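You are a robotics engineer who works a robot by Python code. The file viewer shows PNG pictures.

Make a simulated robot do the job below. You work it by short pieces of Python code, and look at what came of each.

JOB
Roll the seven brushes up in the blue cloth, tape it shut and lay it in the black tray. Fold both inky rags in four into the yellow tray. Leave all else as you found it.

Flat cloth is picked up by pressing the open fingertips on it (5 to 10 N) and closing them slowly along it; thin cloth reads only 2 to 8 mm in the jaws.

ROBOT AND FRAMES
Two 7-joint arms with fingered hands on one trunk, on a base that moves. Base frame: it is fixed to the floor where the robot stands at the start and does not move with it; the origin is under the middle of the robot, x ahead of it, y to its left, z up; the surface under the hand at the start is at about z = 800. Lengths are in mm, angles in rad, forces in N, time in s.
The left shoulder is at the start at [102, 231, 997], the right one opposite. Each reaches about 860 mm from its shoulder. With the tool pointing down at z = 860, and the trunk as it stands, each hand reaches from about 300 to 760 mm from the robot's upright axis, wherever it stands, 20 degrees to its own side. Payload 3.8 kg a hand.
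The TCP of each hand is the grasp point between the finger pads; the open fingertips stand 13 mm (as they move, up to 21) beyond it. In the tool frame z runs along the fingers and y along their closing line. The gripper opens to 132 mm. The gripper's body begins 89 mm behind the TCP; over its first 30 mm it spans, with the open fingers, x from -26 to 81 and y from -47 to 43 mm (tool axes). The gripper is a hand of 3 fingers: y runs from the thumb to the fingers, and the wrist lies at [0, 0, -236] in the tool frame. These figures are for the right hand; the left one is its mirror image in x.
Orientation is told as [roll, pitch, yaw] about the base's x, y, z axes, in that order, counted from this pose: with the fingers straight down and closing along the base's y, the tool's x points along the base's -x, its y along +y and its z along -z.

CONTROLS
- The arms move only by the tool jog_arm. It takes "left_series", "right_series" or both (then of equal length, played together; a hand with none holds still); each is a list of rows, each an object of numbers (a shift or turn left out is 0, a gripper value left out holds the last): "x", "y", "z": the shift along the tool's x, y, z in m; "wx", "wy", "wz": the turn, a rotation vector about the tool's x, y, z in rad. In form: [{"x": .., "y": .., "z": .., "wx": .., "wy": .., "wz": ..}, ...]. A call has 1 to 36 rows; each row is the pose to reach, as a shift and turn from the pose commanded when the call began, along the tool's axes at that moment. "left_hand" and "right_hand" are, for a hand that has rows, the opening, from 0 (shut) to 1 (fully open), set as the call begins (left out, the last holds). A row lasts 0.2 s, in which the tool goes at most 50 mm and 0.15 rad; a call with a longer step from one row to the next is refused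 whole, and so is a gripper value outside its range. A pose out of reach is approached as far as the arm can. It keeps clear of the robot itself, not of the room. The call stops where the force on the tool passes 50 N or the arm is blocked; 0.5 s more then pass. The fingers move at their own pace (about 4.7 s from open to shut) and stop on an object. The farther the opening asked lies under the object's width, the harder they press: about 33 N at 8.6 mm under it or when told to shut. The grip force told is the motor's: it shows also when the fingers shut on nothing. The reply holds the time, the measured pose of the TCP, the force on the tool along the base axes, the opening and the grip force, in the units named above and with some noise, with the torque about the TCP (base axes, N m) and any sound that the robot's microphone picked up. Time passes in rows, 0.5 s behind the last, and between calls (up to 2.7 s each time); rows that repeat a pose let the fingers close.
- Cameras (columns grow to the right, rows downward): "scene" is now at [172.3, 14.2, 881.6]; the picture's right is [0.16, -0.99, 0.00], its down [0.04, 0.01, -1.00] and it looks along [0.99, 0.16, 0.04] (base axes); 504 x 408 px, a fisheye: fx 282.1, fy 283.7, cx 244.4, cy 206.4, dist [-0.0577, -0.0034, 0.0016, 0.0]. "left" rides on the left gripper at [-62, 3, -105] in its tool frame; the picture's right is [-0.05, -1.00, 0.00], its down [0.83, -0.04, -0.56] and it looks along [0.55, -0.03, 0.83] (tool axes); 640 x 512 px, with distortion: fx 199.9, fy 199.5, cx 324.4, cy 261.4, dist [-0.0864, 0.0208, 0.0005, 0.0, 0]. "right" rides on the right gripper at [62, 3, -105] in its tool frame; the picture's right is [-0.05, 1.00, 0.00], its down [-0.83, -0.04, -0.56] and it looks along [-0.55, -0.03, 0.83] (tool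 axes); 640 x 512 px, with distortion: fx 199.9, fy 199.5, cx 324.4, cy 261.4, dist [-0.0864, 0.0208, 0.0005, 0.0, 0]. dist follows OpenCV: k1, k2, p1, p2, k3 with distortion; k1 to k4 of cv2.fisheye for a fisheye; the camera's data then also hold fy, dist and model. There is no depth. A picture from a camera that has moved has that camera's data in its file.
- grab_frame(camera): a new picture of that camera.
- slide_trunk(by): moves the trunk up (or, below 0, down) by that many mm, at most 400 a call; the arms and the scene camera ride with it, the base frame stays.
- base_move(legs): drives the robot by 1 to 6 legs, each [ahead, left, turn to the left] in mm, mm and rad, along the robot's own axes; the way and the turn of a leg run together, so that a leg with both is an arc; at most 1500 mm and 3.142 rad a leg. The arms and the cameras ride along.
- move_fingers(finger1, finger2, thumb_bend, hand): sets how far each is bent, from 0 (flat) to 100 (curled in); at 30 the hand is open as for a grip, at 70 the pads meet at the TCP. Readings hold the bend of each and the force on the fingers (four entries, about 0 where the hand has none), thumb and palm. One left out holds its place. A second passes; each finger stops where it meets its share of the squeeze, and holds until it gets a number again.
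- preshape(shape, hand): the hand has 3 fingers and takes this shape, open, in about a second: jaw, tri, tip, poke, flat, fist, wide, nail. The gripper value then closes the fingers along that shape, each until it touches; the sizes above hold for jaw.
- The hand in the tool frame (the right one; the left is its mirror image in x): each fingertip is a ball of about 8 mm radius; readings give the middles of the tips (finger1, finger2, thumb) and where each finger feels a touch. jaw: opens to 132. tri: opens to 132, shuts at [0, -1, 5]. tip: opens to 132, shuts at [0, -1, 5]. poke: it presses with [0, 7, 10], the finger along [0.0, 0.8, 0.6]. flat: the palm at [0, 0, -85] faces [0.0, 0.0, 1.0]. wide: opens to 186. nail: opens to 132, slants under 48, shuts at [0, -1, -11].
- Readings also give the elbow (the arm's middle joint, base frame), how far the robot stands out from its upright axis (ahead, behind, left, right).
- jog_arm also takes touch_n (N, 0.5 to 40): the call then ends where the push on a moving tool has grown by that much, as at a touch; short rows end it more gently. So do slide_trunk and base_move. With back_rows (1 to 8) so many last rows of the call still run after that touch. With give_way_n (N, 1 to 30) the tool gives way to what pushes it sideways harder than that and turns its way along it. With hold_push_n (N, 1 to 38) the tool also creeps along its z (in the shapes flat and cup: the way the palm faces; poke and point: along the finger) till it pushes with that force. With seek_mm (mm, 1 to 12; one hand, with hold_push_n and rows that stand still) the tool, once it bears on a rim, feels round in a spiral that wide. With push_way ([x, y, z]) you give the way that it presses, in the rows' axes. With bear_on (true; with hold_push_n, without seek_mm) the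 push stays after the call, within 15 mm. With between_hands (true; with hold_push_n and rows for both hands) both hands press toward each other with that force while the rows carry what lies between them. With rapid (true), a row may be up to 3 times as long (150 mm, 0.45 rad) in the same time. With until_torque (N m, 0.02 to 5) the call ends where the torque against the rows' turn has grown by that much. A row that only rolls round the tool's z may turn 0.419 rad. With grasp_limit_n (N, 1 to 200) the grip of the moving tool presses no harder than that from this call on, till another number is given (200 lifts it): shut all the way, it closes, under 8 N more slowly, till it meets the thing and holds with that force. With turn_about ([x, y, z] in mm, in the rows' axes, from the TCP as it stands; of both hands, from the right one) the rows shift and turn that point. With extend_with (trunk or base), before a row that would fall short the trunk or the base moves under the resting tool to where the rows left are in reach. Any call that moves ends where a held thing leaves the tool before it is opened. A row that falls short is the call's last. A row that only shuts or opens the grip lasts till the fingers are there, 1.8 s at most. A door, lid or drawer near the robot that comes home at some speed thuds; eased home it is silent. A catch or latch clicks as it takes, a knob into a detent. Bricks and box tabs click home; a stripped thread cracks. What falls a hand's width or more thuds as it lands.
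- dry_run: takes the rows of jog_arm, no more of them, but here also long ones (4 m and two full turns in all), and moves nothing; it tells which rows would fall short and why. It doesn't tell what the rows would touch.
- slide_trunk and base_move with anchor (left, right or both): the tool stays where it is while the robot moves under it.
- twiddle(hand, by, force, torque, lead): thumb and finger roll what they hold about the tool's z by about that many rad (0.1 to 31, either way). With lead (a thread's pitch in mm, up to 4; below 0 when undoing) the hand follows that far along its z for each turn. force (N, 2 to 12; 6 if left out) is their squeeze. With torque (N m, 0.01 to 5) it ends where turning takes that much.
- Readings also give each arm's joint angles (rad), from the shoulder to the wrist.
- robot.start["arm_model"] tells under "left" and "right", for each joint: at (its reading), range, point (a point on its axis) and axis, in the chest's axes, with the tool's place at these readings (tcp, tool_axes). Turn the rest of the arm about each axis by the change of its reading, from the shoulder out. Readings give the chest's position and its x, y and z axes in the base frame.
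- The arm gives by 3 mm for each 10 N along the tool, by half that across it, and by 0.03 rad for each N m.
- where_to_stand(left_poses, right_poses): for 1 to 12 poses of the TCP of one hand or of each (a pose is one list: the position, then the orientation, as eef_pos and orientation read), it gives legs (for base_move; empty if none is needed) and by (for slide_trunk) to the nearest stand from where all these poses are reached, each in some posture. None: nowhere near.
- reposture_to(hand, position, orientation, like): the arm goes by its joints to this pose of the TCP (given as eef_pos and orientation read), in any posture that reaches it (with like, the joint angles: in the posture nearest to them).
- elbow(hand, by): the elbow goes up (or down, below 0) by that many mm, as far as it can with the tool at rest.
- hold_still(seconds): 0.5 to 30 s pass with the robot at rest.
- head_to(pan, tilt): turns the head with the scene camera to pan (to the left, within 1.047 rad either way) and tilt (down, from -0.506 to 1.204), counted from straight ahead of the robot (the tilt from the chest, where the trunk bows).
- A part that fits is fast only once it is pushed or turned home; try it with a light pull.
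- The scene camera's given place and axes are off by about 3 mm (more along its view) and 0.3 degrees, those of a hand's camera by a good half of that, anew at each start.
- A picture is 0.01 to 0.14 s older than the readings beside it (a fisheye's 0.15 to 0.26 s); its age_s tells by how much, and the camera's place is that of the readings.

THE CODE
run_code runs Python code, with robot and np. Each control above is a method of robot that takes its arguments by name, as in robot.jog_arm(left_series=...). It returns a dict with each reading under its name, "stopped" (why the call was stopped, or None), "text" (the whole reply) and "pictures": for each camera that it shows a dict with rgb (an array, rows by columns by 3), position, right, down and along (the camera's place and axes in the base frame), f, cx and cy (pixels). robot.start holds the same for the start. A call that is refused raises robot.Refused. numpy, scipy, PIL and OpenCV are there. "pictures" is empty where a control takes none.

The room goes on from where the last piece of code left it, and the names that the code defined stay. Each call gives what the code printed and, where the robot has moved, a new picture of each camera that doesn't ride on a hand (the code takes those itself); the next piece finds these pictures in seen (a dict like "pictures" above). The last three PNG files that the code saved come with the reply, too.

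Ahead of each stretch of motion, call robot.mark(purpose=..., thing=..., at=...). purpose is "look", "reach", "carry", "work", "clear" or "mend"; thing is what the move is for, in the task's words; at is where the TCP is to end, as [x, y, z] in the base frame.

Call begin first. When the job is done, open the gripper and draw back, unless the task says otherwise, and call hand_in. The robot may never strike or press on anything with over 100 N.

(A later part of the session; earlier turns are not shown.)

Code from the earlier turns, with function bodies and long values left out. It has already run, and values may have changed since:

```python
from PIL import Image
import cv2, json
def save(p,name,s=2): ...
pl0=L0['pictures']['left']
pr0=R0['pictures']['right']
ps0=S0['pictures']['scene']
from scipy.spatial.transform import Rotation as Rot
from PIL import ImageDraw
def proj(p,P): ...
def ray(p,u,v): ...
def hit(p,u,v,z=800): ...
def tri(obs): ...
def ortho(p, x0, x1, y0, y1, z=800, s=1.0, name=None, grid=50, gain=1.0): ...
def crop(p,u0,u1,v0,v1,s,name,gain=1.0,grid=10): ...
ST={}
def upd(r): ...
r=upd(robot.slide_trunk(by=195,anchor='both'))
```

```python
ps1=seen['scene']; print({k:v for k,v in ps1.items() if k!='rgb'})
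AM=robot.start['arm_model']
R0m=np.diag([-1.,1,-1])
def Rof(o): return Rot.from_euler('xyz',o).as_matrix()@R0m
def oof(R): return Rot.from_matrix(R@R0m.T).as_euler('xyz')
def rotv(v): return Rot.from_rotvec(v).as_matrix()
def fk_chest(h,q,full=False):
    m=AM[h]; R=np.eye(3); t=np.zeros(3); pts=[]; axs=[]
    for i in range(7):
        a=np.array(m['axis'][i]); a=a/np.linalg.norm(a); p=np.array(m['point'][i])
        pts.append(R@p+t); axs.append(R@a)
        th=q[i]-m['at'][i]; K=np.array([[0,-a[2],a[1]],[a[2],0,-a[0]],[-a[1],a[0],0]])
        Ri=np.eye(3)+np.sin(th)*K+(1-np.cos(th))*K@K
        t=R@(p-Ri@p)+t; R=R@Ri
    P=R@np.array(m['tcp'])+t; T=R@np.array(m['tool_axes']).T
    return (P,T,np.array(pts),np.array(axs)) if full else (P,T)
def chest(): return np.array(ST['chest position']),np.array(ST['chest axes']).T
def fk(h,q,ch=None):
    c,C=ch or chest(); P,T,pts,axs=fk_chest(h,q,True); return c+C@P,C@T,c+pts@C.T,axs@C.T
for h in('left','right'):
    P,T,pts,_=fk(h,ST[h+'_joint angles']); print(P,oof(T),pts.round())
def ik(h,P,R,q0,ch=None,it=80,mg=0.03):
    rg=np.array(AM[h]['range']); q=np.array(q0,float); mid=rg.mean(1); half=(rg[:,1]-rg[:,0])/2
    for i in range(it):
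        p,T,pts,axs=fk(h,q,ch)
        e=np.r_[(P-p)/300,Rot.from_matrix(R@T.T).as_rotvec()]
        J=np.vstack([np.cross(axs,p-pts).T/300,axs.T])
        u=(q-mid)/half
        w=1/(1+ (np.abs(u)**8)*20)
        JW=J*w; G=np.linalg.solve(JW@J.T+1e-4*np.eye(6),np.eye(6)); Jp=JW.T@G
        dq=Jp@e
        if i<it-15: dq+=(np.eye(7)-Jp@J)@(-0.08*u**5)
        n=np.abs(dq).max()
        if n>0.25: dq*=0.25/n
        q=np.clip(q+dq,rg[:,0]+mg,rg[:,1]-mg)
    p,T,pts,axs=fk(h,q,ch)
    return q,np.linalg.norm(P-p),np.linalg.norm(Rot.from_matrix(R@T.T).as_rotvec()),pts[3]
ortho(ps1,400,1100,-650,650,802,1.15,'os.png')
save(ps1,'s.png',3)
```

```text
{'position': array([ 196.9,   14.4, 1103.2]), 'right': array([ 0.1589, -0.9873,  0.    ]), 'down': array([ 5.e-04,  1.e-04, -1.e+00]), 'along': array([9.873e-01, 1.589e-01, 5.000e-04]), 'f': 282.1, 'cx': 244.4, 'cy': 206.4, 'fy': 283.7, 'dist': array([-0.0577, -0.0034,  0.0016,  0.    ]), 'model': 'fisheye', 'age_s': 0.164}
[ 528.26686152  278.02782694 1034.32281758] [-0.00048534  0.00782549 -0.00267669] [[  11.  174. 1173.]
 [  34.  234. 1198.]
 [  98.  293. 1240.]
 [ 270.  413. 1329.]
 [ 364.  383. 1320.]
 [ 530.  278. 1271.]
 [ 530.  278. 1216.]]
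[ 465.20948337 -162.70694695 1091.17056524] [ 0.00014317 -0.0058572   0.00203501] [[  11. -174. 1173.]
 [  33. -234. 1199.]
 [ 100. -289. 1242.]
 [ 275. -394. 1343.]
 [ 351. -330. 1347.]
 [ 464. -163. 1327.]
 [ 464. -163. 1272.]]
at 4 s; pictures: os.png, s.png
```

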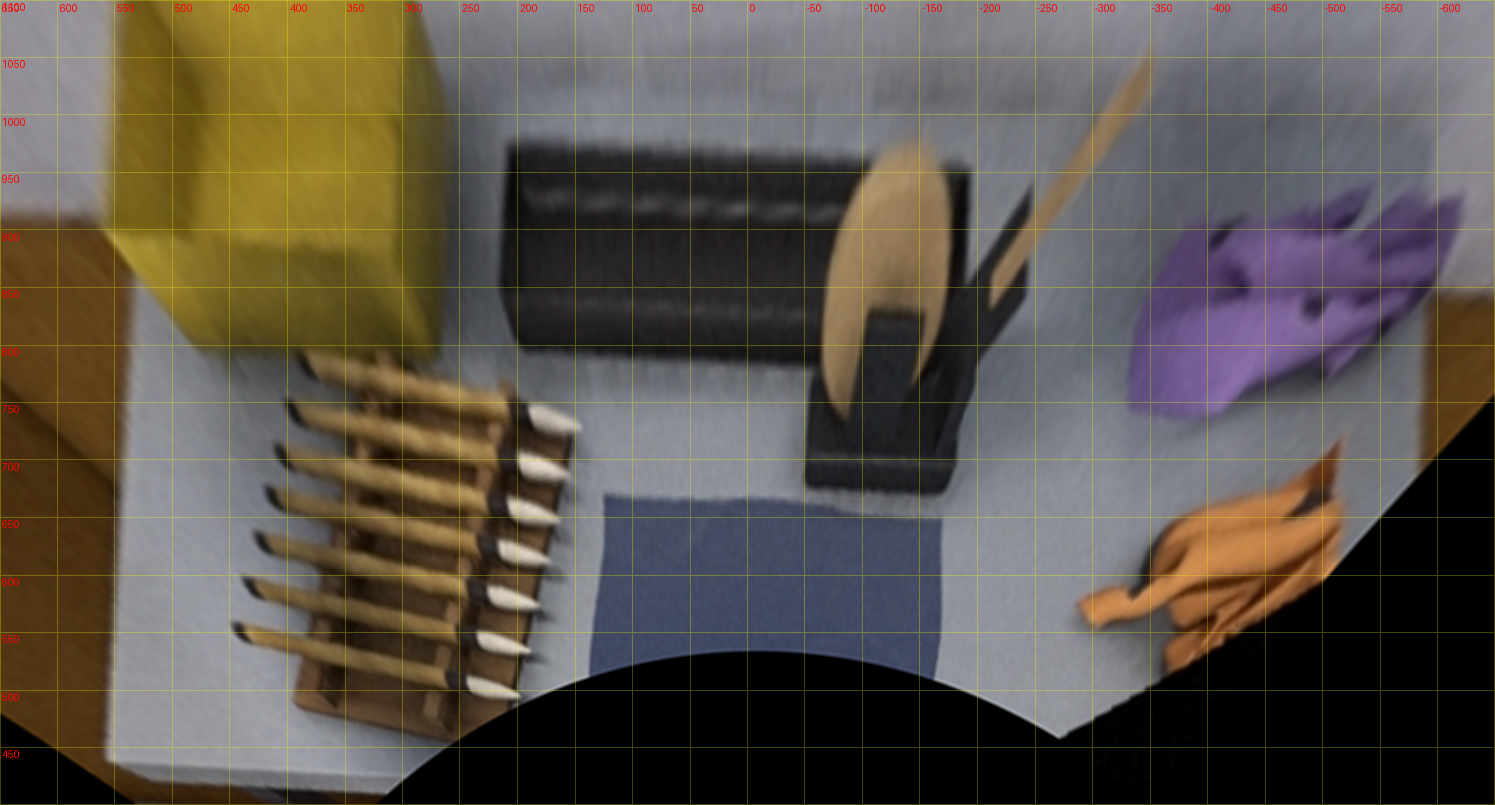

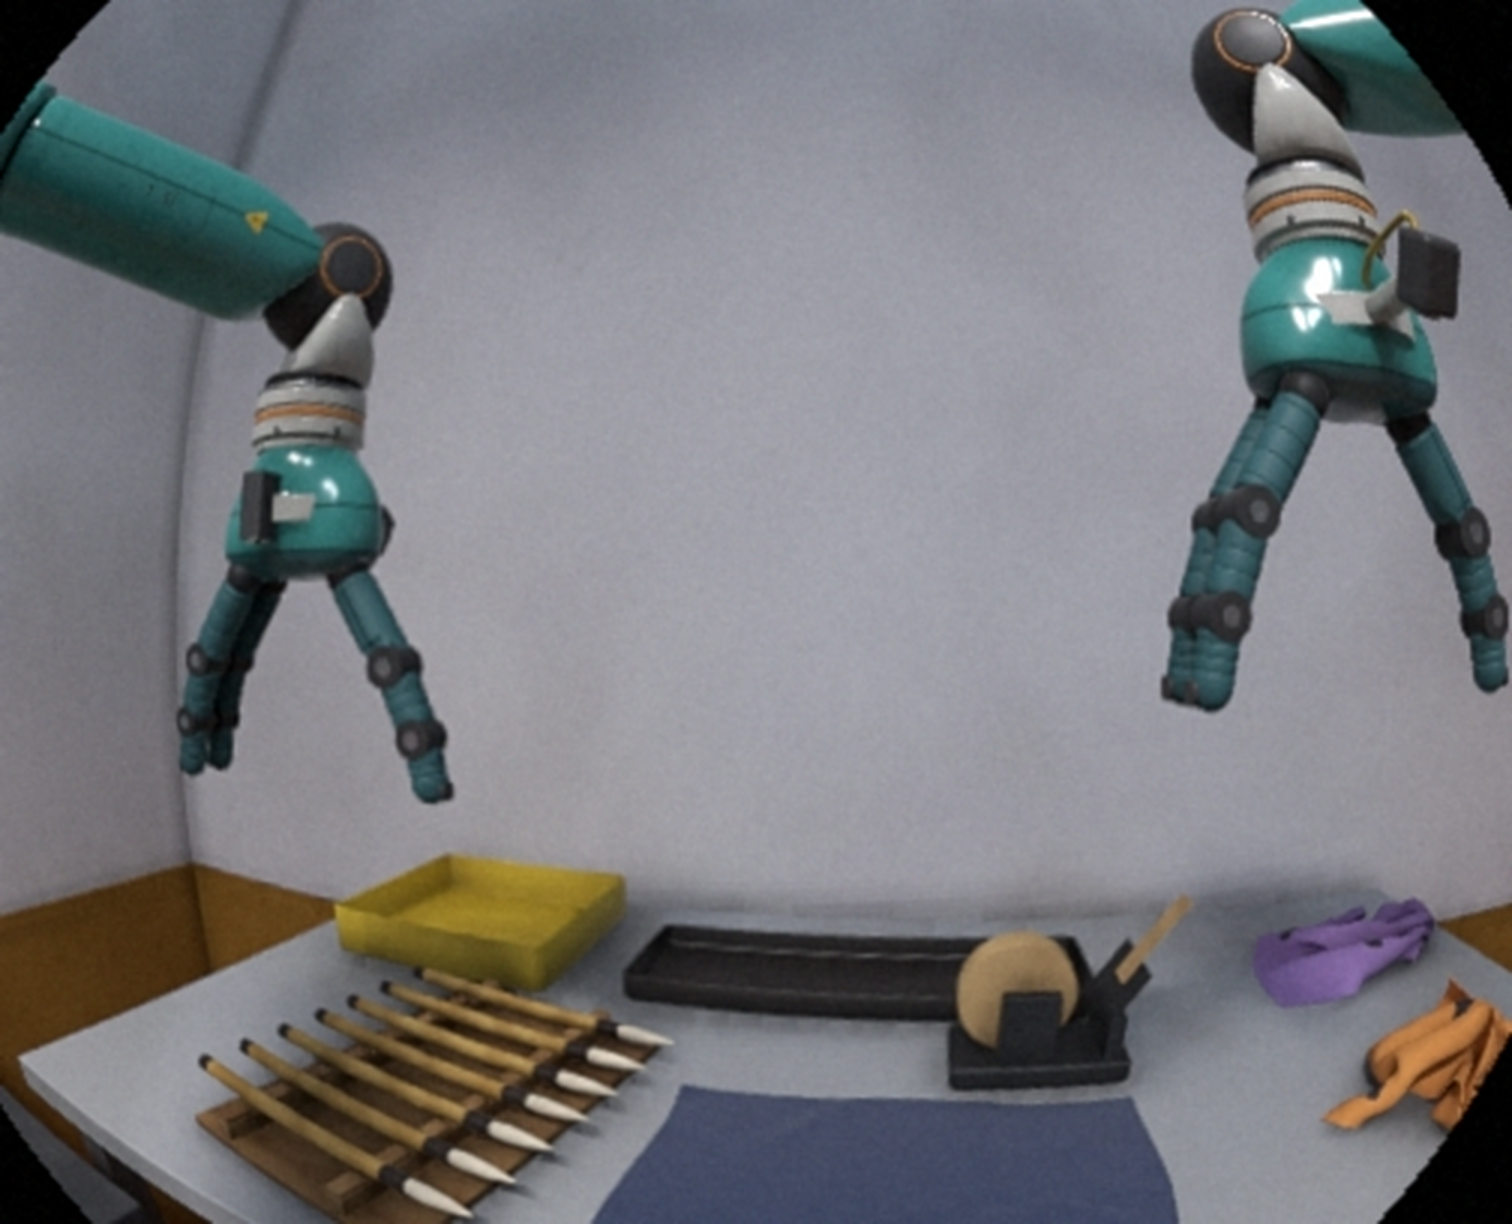

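```python
robot.mark(purpose='reach',thing='the brushes',at=[658,277,1035])
r=upd(robot.base_move(legs=[[130,0,0]])); print(r['stopped'])
robot.mark(purpose='look',thing='the brushes and the blue cloth',at=[658,277,1035])
r=upd(robot.head_to(pan=0.12,tilt=0.72)); print(r['text'])
def G(c):
    return robot.grab_frame(camera=c)['pictures'][c]
def Gavg(c,n=4):
    ps=[G(c) for i in range(n)]
    p=dict(ps[-1]); p['rgb']=np.mean([q['rgb'].astype(float) for q in ps],0).round().astype(np.uint8); return p
ps2=Gavg('scene'); pl2=Gavg('left'); pr2=Gavg('right')
print({k:v for k,v in ps2.items() if k!='rgb'})
save(ps2,'s.png',3); save(pl2,'l.png'); save(pr2,'r.png')
```

```text
None
time: 7.6
left_eef_pos: [657.7, 277.6, 1035.1]
left_orientation: [-0.002, 0.007, -0.004]
left_ft_force: [-0.3, -0.1, -0.1]
left_ft_torque: [0.01, -0.06, 0.01]
left_width: 131.8
left_finger_force: 0.0
left_shape: jaw
left_bend: [30.0, 30.0, 30.0]
left_finger forces: [0.0, 0.0, 0.0, 0.0, 0.0, 0.0]
left_fingertips: [[-11.7, 73.6, 5.1], [12.3, 73.9, 5.1], [0.3, -74.8, 3.8]]
left_joint angles: [2.096, 1.138, -1.957, 1.452, -1.065, 1.332, -1.009]
left_elbow: [398.8, 413.0, 1328.9]
right_eef_pos: [594.7, -162.7, 1092.1]
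right_orientation: [0.0, -0.007, 0.004]
right_ft_force: [0.0, 0.2, 0.1]
right_ft_torque: [-0.04, 0.0, 0.0]
right_width: 131.8
right_finger_force: 0.1
right_shape: jaw
right_bend: [30.0, 30.0, 30.0]
right_finger forces: [0.0, 0.0, 0.1, 0.0, 0.0, 0.0]
right_fingertips: [[11.9, 74.0, 5.2], [-11.7, 73.8, 5.2], [0.3, -75.1, 4.3]]
right_joint angles: [2.119, 1.087, -1.656, 1.698, 2.025, -1.475, -0.597]
right_elbow: [403.9, -394.1, 1343.1]
trunk travel left (down, up): [-472.0, 10.0]
robot x, y, heading: [131.6, -2.3, -0.002]
stands out: [620.0, 280.0, 500.0, 470.0]
chest position: [120.8, 0.1, 1175.8]
chest axes: [[0.9856, 0.0, -0.1693], [0.0, 1.0, 0.0], [0.1693, 0.0, 0.9856]]
head pan, tilt: [0.119, 0.721]
{'position': array([ 321.1,   10.1, 1037.6]), 'right': array([ 0.1189, -0.9929,  0.    ]), 'down': array([-0.6549, -0.0784, -0.7517]), 'along': array([ 0.7463,  0.0894, -0.6595]), 'f': 282.1, 'cx': 244.4, 'cy': 206.4, 'fy': 283.7, 'dist': array([-0.0577, -0.0034,  0.0016,  0.    ]), 'model': 'fisheye', 'age_s': 0.183}
at 8 s; pictures: scene, s.png, l.png, r.png
```

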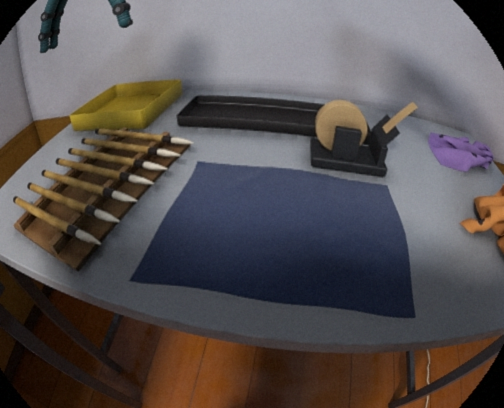

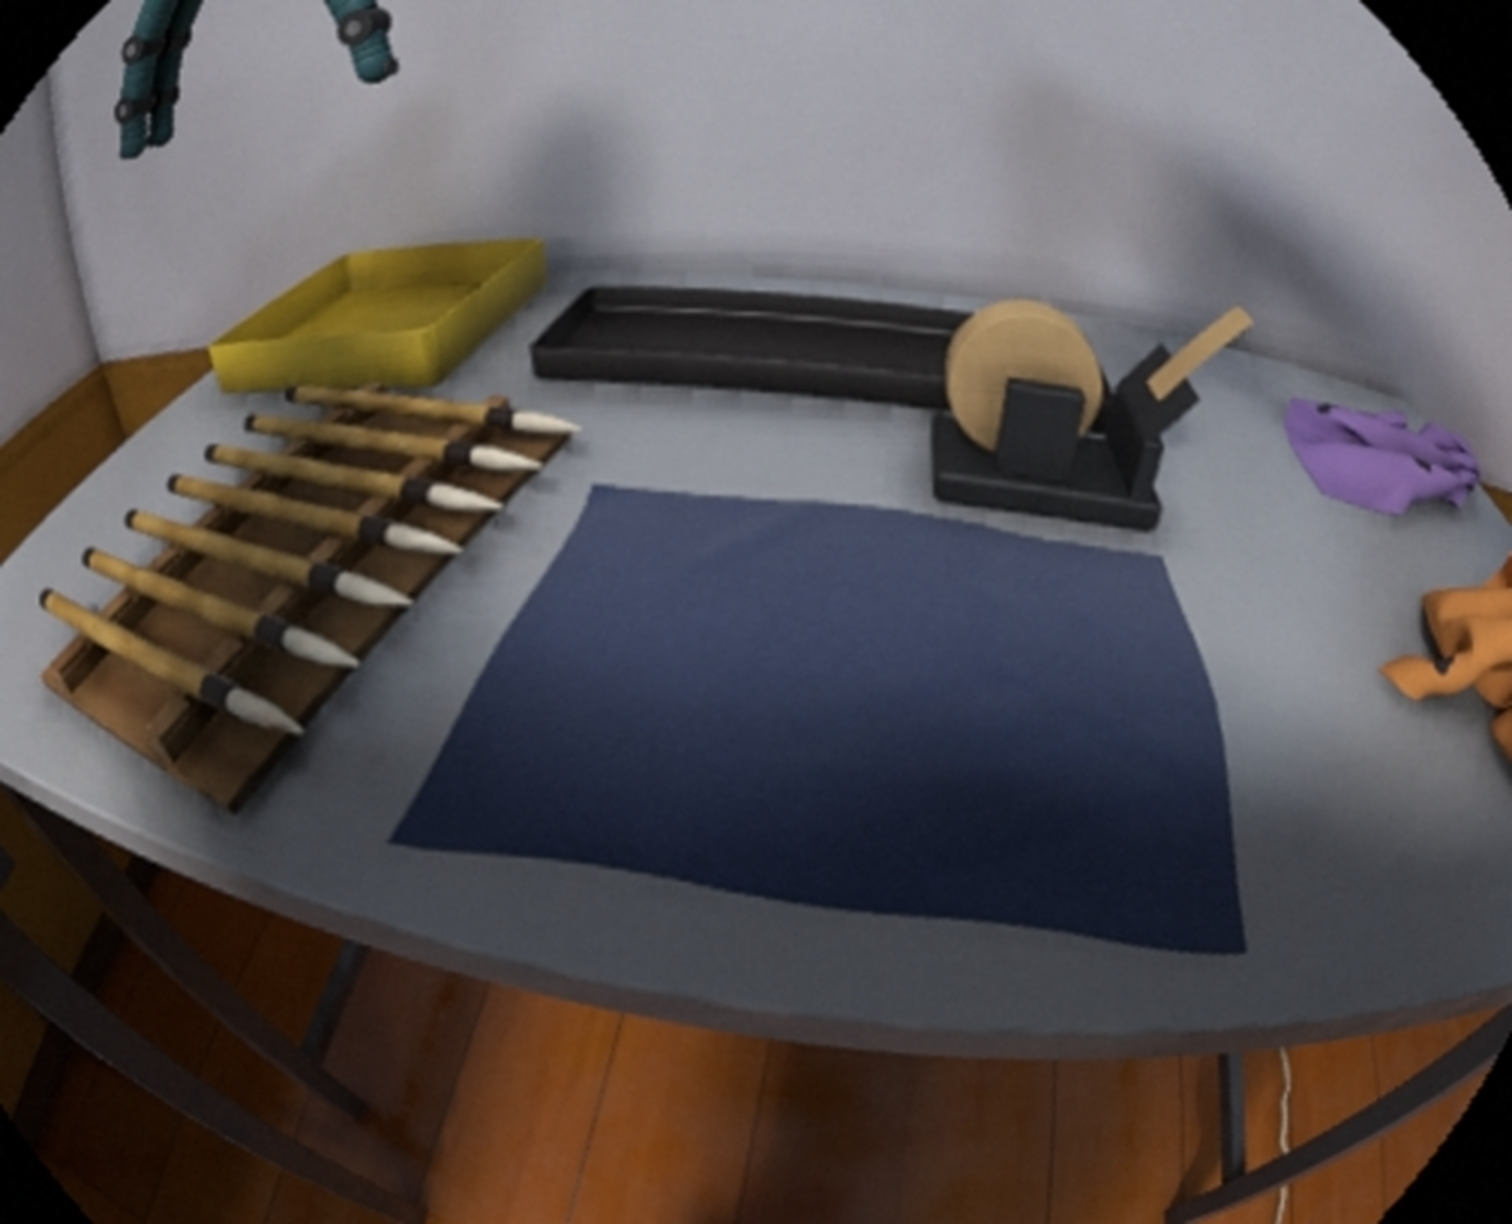

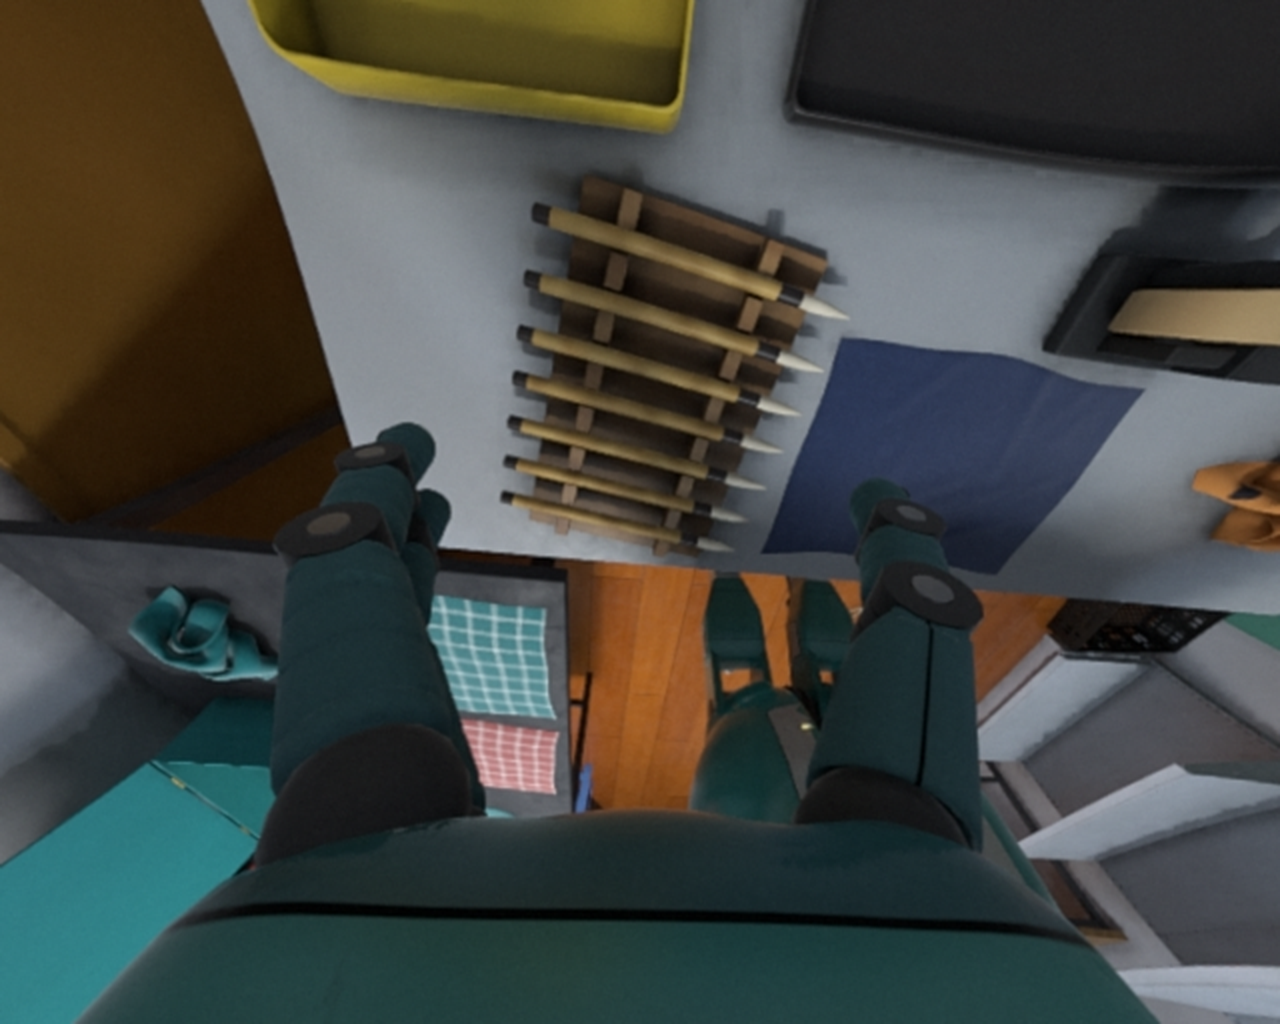

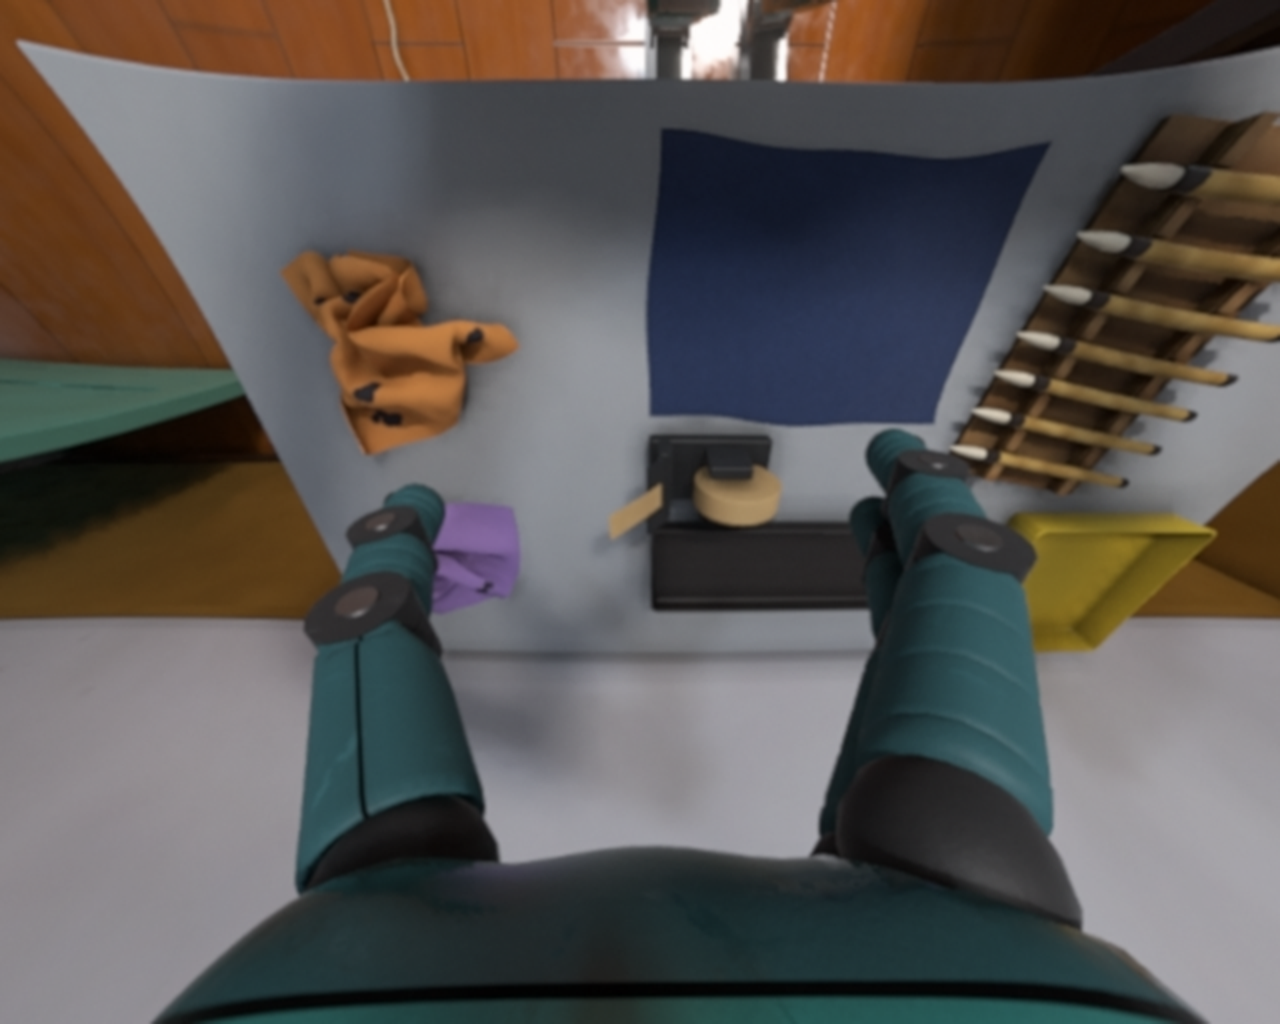

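```python
def px(u,v,s): return (u+.5)/s-.5,(v+.5)/s-.5
tipL2=[(733,549),(749,520),(767,488),(783,451),(802,414),(824,370),(850,318)]
tipS2=[(304,733),(360,665),(413,603),(462,550),(504,507),(543,466),(582,429)]
tipL0=[(762,426),(781,383),(802,334),(827,280),(851,227),(880,159),(921,72)]
endL2=[(501,497),(504,462),(508,422),(513,378),(518,331),(525,277),(532,211)]
endS2=[(42,595),(85,553),(128,516),(171,482),(208,451),(247,421),(286,393)]
endL0=[(477,347),(481,294),(485,236),(490,168),(495,96),(500,6),None]
for i in range(7):
    a,e=tri([(pl2,*px(*tipL2[i],2)),(ps2,*px(*tipS2[i],3)),(pl0,*px(*tipL0[i],2))])
    o=[(pl2,*px(*endL2[i],2)),(ps2,*px(*endS2[i],3))]+([(pl0,*px(*endL0[i],2))] if endL0[i] else [])
    b,f=tri(o)
    print(i,a.round(1),e,b.round(1),f,np.linalg.norm(a-b).round(1),np.degrees(np.arctan2(-(b-a)[0],(b-a)[1])).round(1))
ortho(pl2,440,780,100,460,828,3.5,'o1.png',grid=20)
crop(ps0,45,235,225,290,8,'c.png',1.4)
crop(ps2,0,200,115,275,7,'c2.png',1.5)
```

```text
0 [480.3 184.7 827. ] [1.5 1.8 1.7] [531.1 407.  831.3] [3.  5.7 2.7] 228.0 -12.9
1 [516.2 176.3 828. ] [1.4 1.6 1.1] [567.1 398.1 832.4] [2.6 5.2 2.7] 227.6 -12.9
2 [552.5 167.8 829.3] [1.4 1.5 0.3] [602.5 389.9 832. ] [2.8 4.6 2. ] 227.6 -12.7
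3 [588.7 159.9 829.3] [1.1 1.  1.5] [638.3 381.3 831.6] [2.3 4.  1.7] 227.0 -12.6
4 [621.3 151.7 829.6] [1.5 0.6 1.6] [671.6 373.6 832.2] [3.  4.2 1.7] 227.5 -12.8
5 [657.  143.8 830.3] [1.3 0.5 1.4] [705.8 364.9 832.9] [3.5 3.6 1.9] 226.4 -12.5
6 [694.5 134.4 830.5] [1.4 0.5 1.7] [744.7 357.9 832.8] [3.2 3.2] 229.1 -12.6
at 8 s; pictures: o1.png, c.png, c2.png
```

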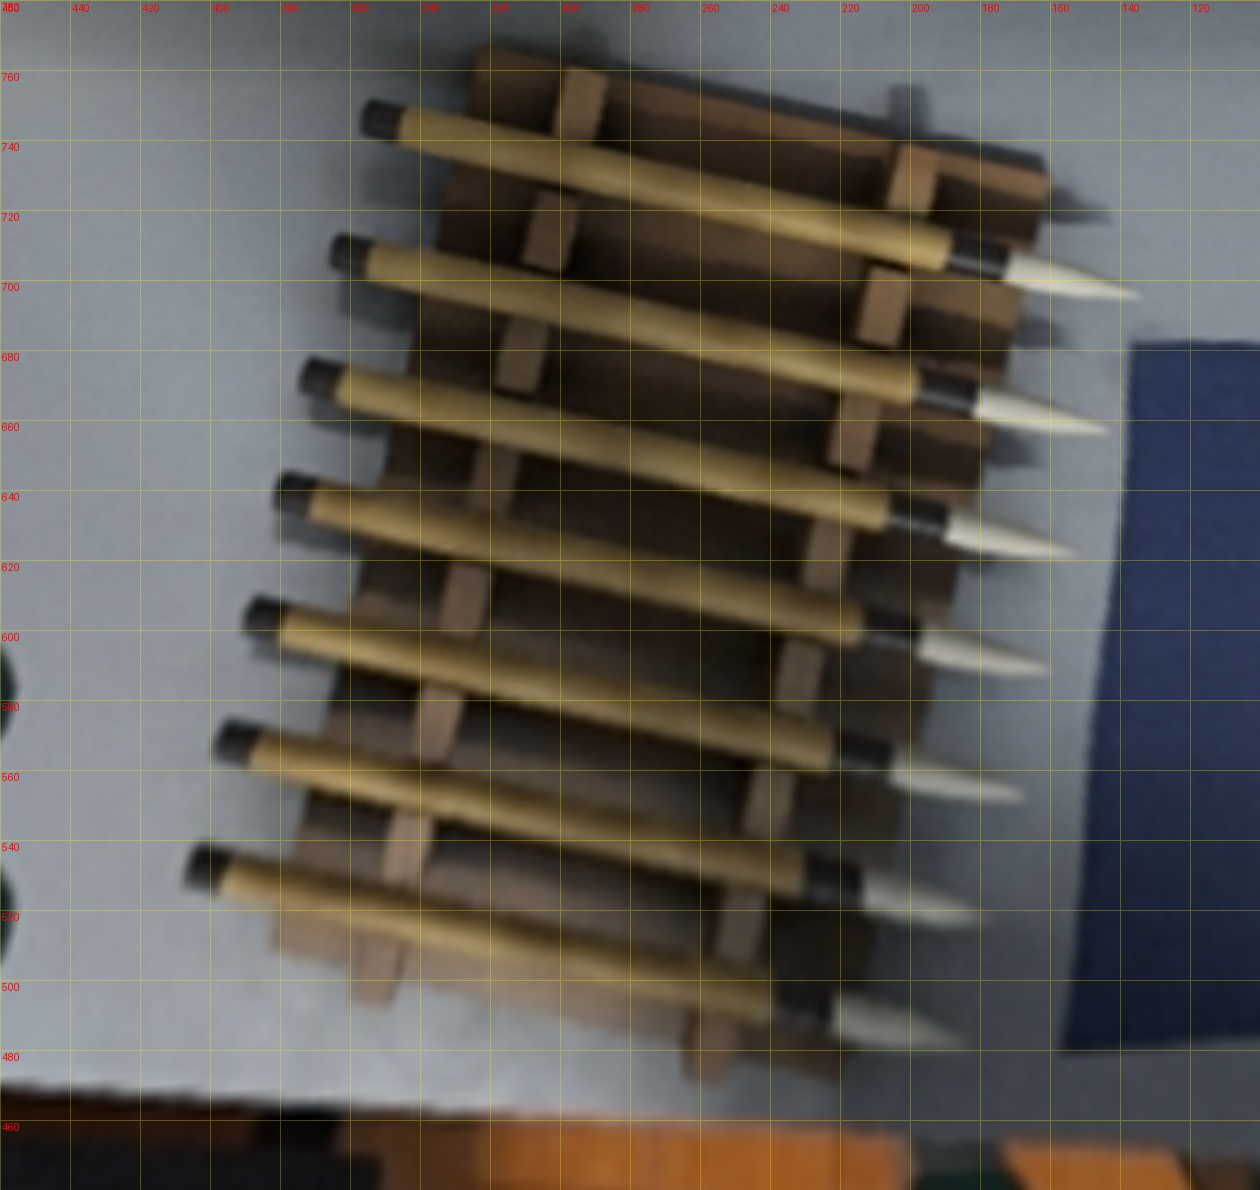

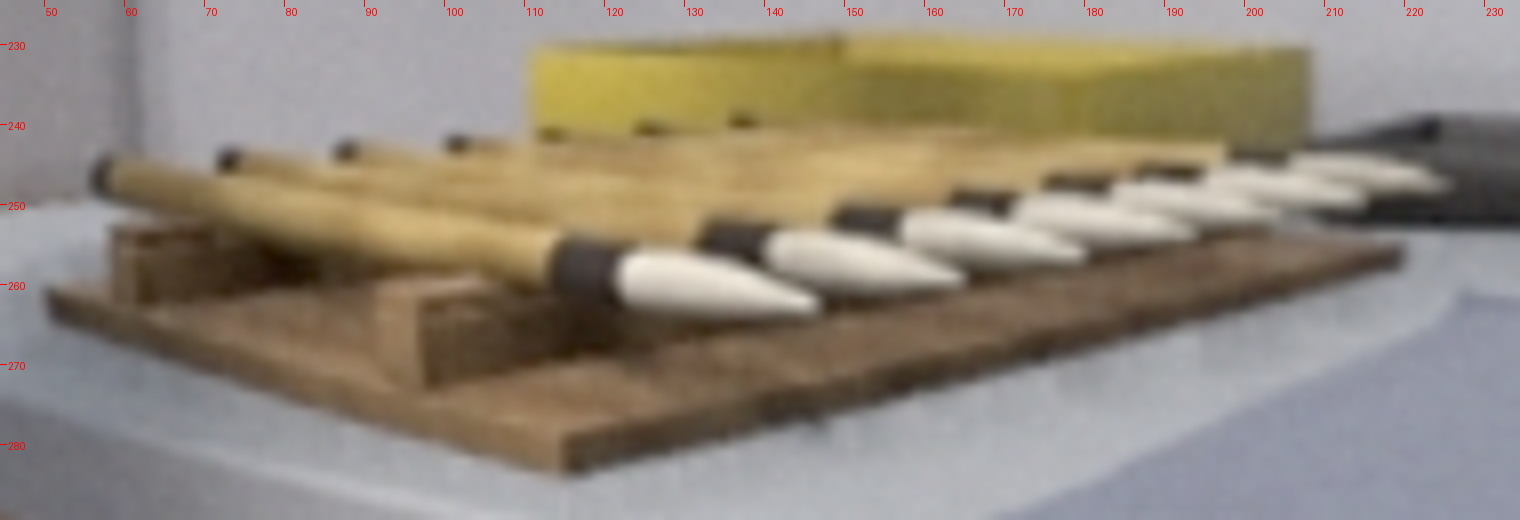

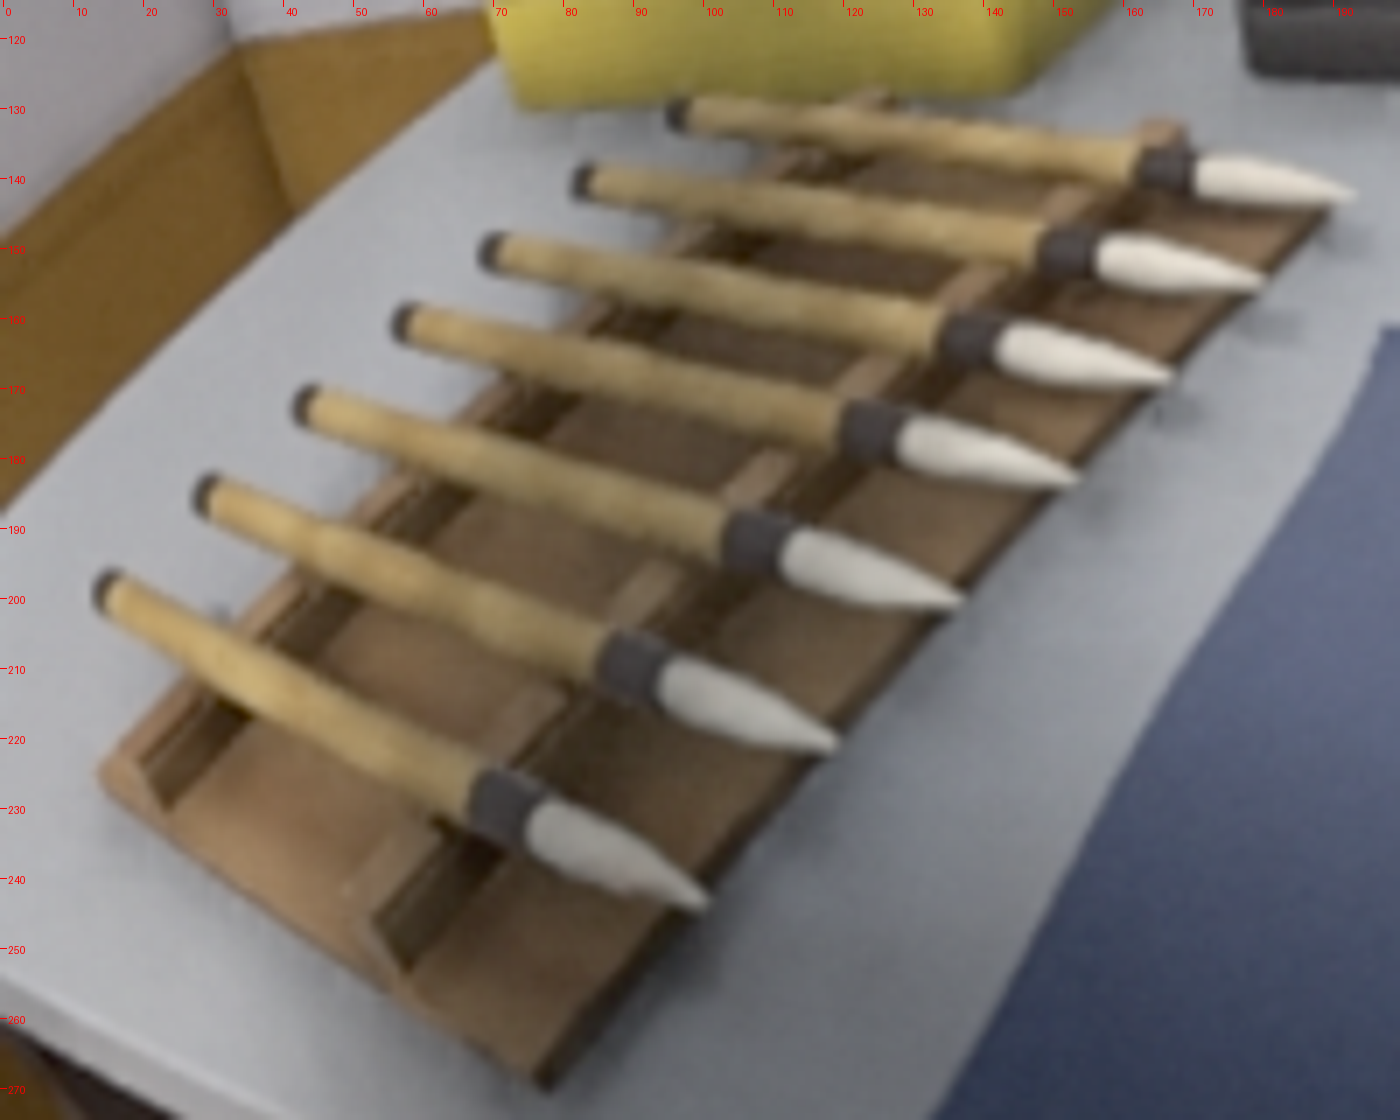

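```python
from scipy.spatial.transform import Slerp
CMD={}
def meas(h): return np.array(ST[h+'_eef_pos'],float),Rof(ST[h+'_orientation'])
def cur(h):
    P,R=meas(h)
    if h in CMD:
        p,r=CMD[h]
        if np.linalg.norm(p-P)<3.0 and np.linalg.norm(Rot.from_matrix(r@R.T).as_rotvec())<0.03: return p.copy(),r.copy()
    return P,R
D2R=np.pi/180
def Rz(a): return rotv([0,0,a*D2R])
def Ry(a): return rotv([0,a*D2R,0])
def Rx(a): return rotv([a*D2R,0,0])
def Y(yaw): return Rz(yaw)@R0m
def plan(wp,v=42,w=0.135,sm=1.6,hold0=0,hold1=0):
    # wp: {hand:[(P,R[,speed mm/row]),...]} equal numbers of waypoints
    hs=list(wp); n=len(wp[hs[0]])
    Ps={h:[cur(h)[0]] for h in hs}; Rs={h:[cur(h)[1]] for h in hs}; T=[0.]
    for i in range(n):
        dt=0.05
        for h in hs:
            e=wp[h][i]; P=np.array(e[0],float) if e[0] is not None else Ps[h][-1]; R=e[1] if e[1] is not None else Rs[h][-1]
            vv=e[2] if len(e)>2 else v
            dt=max(dt,np.linalg.norm(P-Ps[h][-1])/vv,np.linalg.norm(Rot.from_matrix(R@Rs[h][-1].T).as_rotvec())/w)
            Ps[h].append(P); Rs[h].append(R)
        T.append(T[-1]+dt)
    T=np.array(T); N=int(np.ceil(T[-1]+sm-1e-6)); T=T*(N-sm)/T[-1]
    out={}
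    for h in hs:
        sl=Slerp(T,Rot.from_matrix(np.array(Rs[h]))); A=np.array(Ps[h]); L=[(Ps[h][0],Rs[h][0])]*hold0
        for k in range(1,N+1):
            ts=np.clip(np.linspace(k-sm,k,9),0,T[-1])
            L.append((np.array([np.interp(ts,T,A[:,j]).mean() for j in range(3)]),sl(ts).mean().as_matrix()))
        L+=[L[-1]]*hold1
        out[h]=L
    return out
def rows_of(h,L):
    P0,R0=cur(h); rows=[]
    for P,R in L:
        d=R0.T@(P-P0)/1000; w=Rot.from_matrix(R0.T@R).as_rotvec()
        rows.append(dict(x=float(d[0]),y=float(d[1]),z=float(d[2]),wx=float(w[0]),wy=float(w[1]),wz=float(w[2])))
    return rows
def brief(r,hs=('left','right')):
    print('t',r.get('time'),'stopped:',r['stopped'])
    for h in hs:
        print(' ',h,r[h+'_eef_pos'],np.degrees(r[h+'_orientation']).round(1),'F',r[h+'_ft_force'],'w',r[h+'_width'],'grip',r[h+'_finger_force'],'tips',r[h+'_fingertips'],'q',r[h+'_joint angles'])
    known=set(ST)|{'text','pictures'}
    for ln in r['text'].split('\n'):
        k=ln.split(':')[0]
        if k not in BASEKEYS: print('  >>',ln)
BASEKEYS=set(robot.start.keys())
def run(pl,lo=None,ro=None,quiet=False,**kw):
    hs=list(pl); N=len(pl[hs[0]]); i=0; r=None
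    while i<N:
        a={h+'_series':rows_of(h,pl[h][i:i+36]) for h in hs}
        if lo is not None and i==0: a['left_hand']=min(1,lo/132)
        if ro is not None and i==0: a['right_hand']=min(1,ro/132)
        r=upd(robot.jog_arm(**a,**kw))
        for h in hs:
            if r['stopped'] or 'hold_push_n' in kw or 'give_way_n' in kw: CMD.pop(h,None)
            else: CMD[h]=pl[h][min(i+36,N)-1]
        if r['stopped']: break
        i+=36
    if not quiet or r['stopped']: brief(r,hs)
    return r
def dry(pl):
    hs=list(pl); N=len(pl[hs[0]]); idx=np.unique(np.linspace(0,N-1,min(N,36)).round().astype(int))
    r=robot.dry_run(**{h+'_series':rows_of(h,[pl[h][i] for i in idx]) for h in hs}); print('dry',N,'rows:',r['text']); return r
def still(hs,n):
    return {h:[cur(h)]*n for h in hs}
def mark(p,t,at): robot.mark(purpose=p,thing=t,at=[float(x) for x in at])
BY=-12.7
BG=[np.array([508.1+35.6*i,305.6-8.3*i,828.]) for i in range(7)]
Rb=Y(90+BY)
pl=plan({'left':[(BG[0]+[0,0,110],Rb),(BG[0]+[0,0,55],Rb,20)]},hold1=0)
dry(pl)
mark('reach','brush 1',BG[0]+[0,0,55])
r=run(pl,lo=22)
```

```text
dry 15 rows: every row is in reach
left fingertips at the last pose, as now bent (base frame): [[438.0, 333.0, 878.0], [433.0, 310.0, 878.0], [581.0, 289.0, 879.0]]
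t 10.9 stopped: None
  left [507.6, 305.2, 883.3] [-0.1  0.  77.2] F [-0.1, -0.2, 0.3] w 21.9 grip 0.1 tips [[-11.6, 18.7, 5.0], [12.1, 19.0, 5.1], [-0.8, -20.8, 4.4]] q [1.96, 1.405, -2.159, 2.107, -1.504, 0.937, 0.731]
  >> left joints allow a turn about the tool's z of: [3.665, -2.269]
at 11 s; pictures: scene
```

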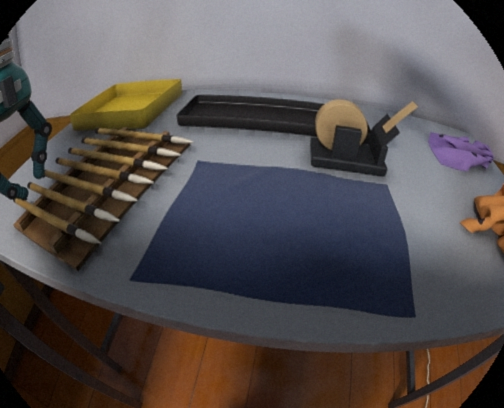

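```python
def tips(h):
    P,R=meas(h); return np.array([P+R@np.array(t) for t in ST[h+'_fingertips']])
def over(p,name,pts=(),lines=(),s=2,box=None,gain=1.0):
    u0,u1,v0,v1=box or (0,p['rgb'].shape[1],0,p['rgb'].shape[0])
    a=p['rgb'][v0:v1,u0:u1]
    if gain!=1: a=np.clip(255*(a/255.)**(1/gain),0,255).astype(np.uint8)
    I=Image.fromarray(a).resize((int((u1-u0)*s),int((v1-v0)*s)),Image.BICUBIC); D=ImageDraw.Draw(I)
    f=lambda uv:[((u-u0+.5)*s,(v-v0+.5)*s) for u,v in uv]
    for P in pts:
        (u,v),=f(proj(p,P)); D.ellipse([u-3,v-3,u+3,v+3],outline=(255,0,0))
    for a,b in lines:
        D.line(f(proj(p,np.linspace(a,b,12))),fill=(255,0,255))
    if box:
        g=10 if s>=5 else 20
        for u in range(int(np.ceil(u0/g))*g,u1,g):
            c=(u-u0+.5)*s; D.line([(c,0),(c,6)],fill=(255,0,0)); D.text((c+2,6),str(u),fill=(255,0,0))
        for v in range(int(np.ceil(v0/g))*g,v1,g):
            r=(v-v0+.5)*s; D.line([(0,r),(6,r)],fill=(255,0,0)); D.text((8,r-4),str(v),fill=(255,0,0))
    I.save(name)
pl3=Gavg('left'); ps3=Gavg('scene')
bd=Rz(BY)@np.array([0,1,0.])
over(pl3,'l.png',pts=list(tips('left'))+BG,lines=[(b+104*bd,b-124*bd) for b in BG])
over(ps3,'s.png',pts=list(tips('left'))+BG,lines=[(b+104*bd,b-124*bd) for b in BG],s=6,box=(0,200,60,280),gain=1.3)
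ortho(pl3,440,780,100,460,828,3.5,'o1.png',grid=20)
```

```text
at 11 s; pictures: l.png, s.png, o1.png
```

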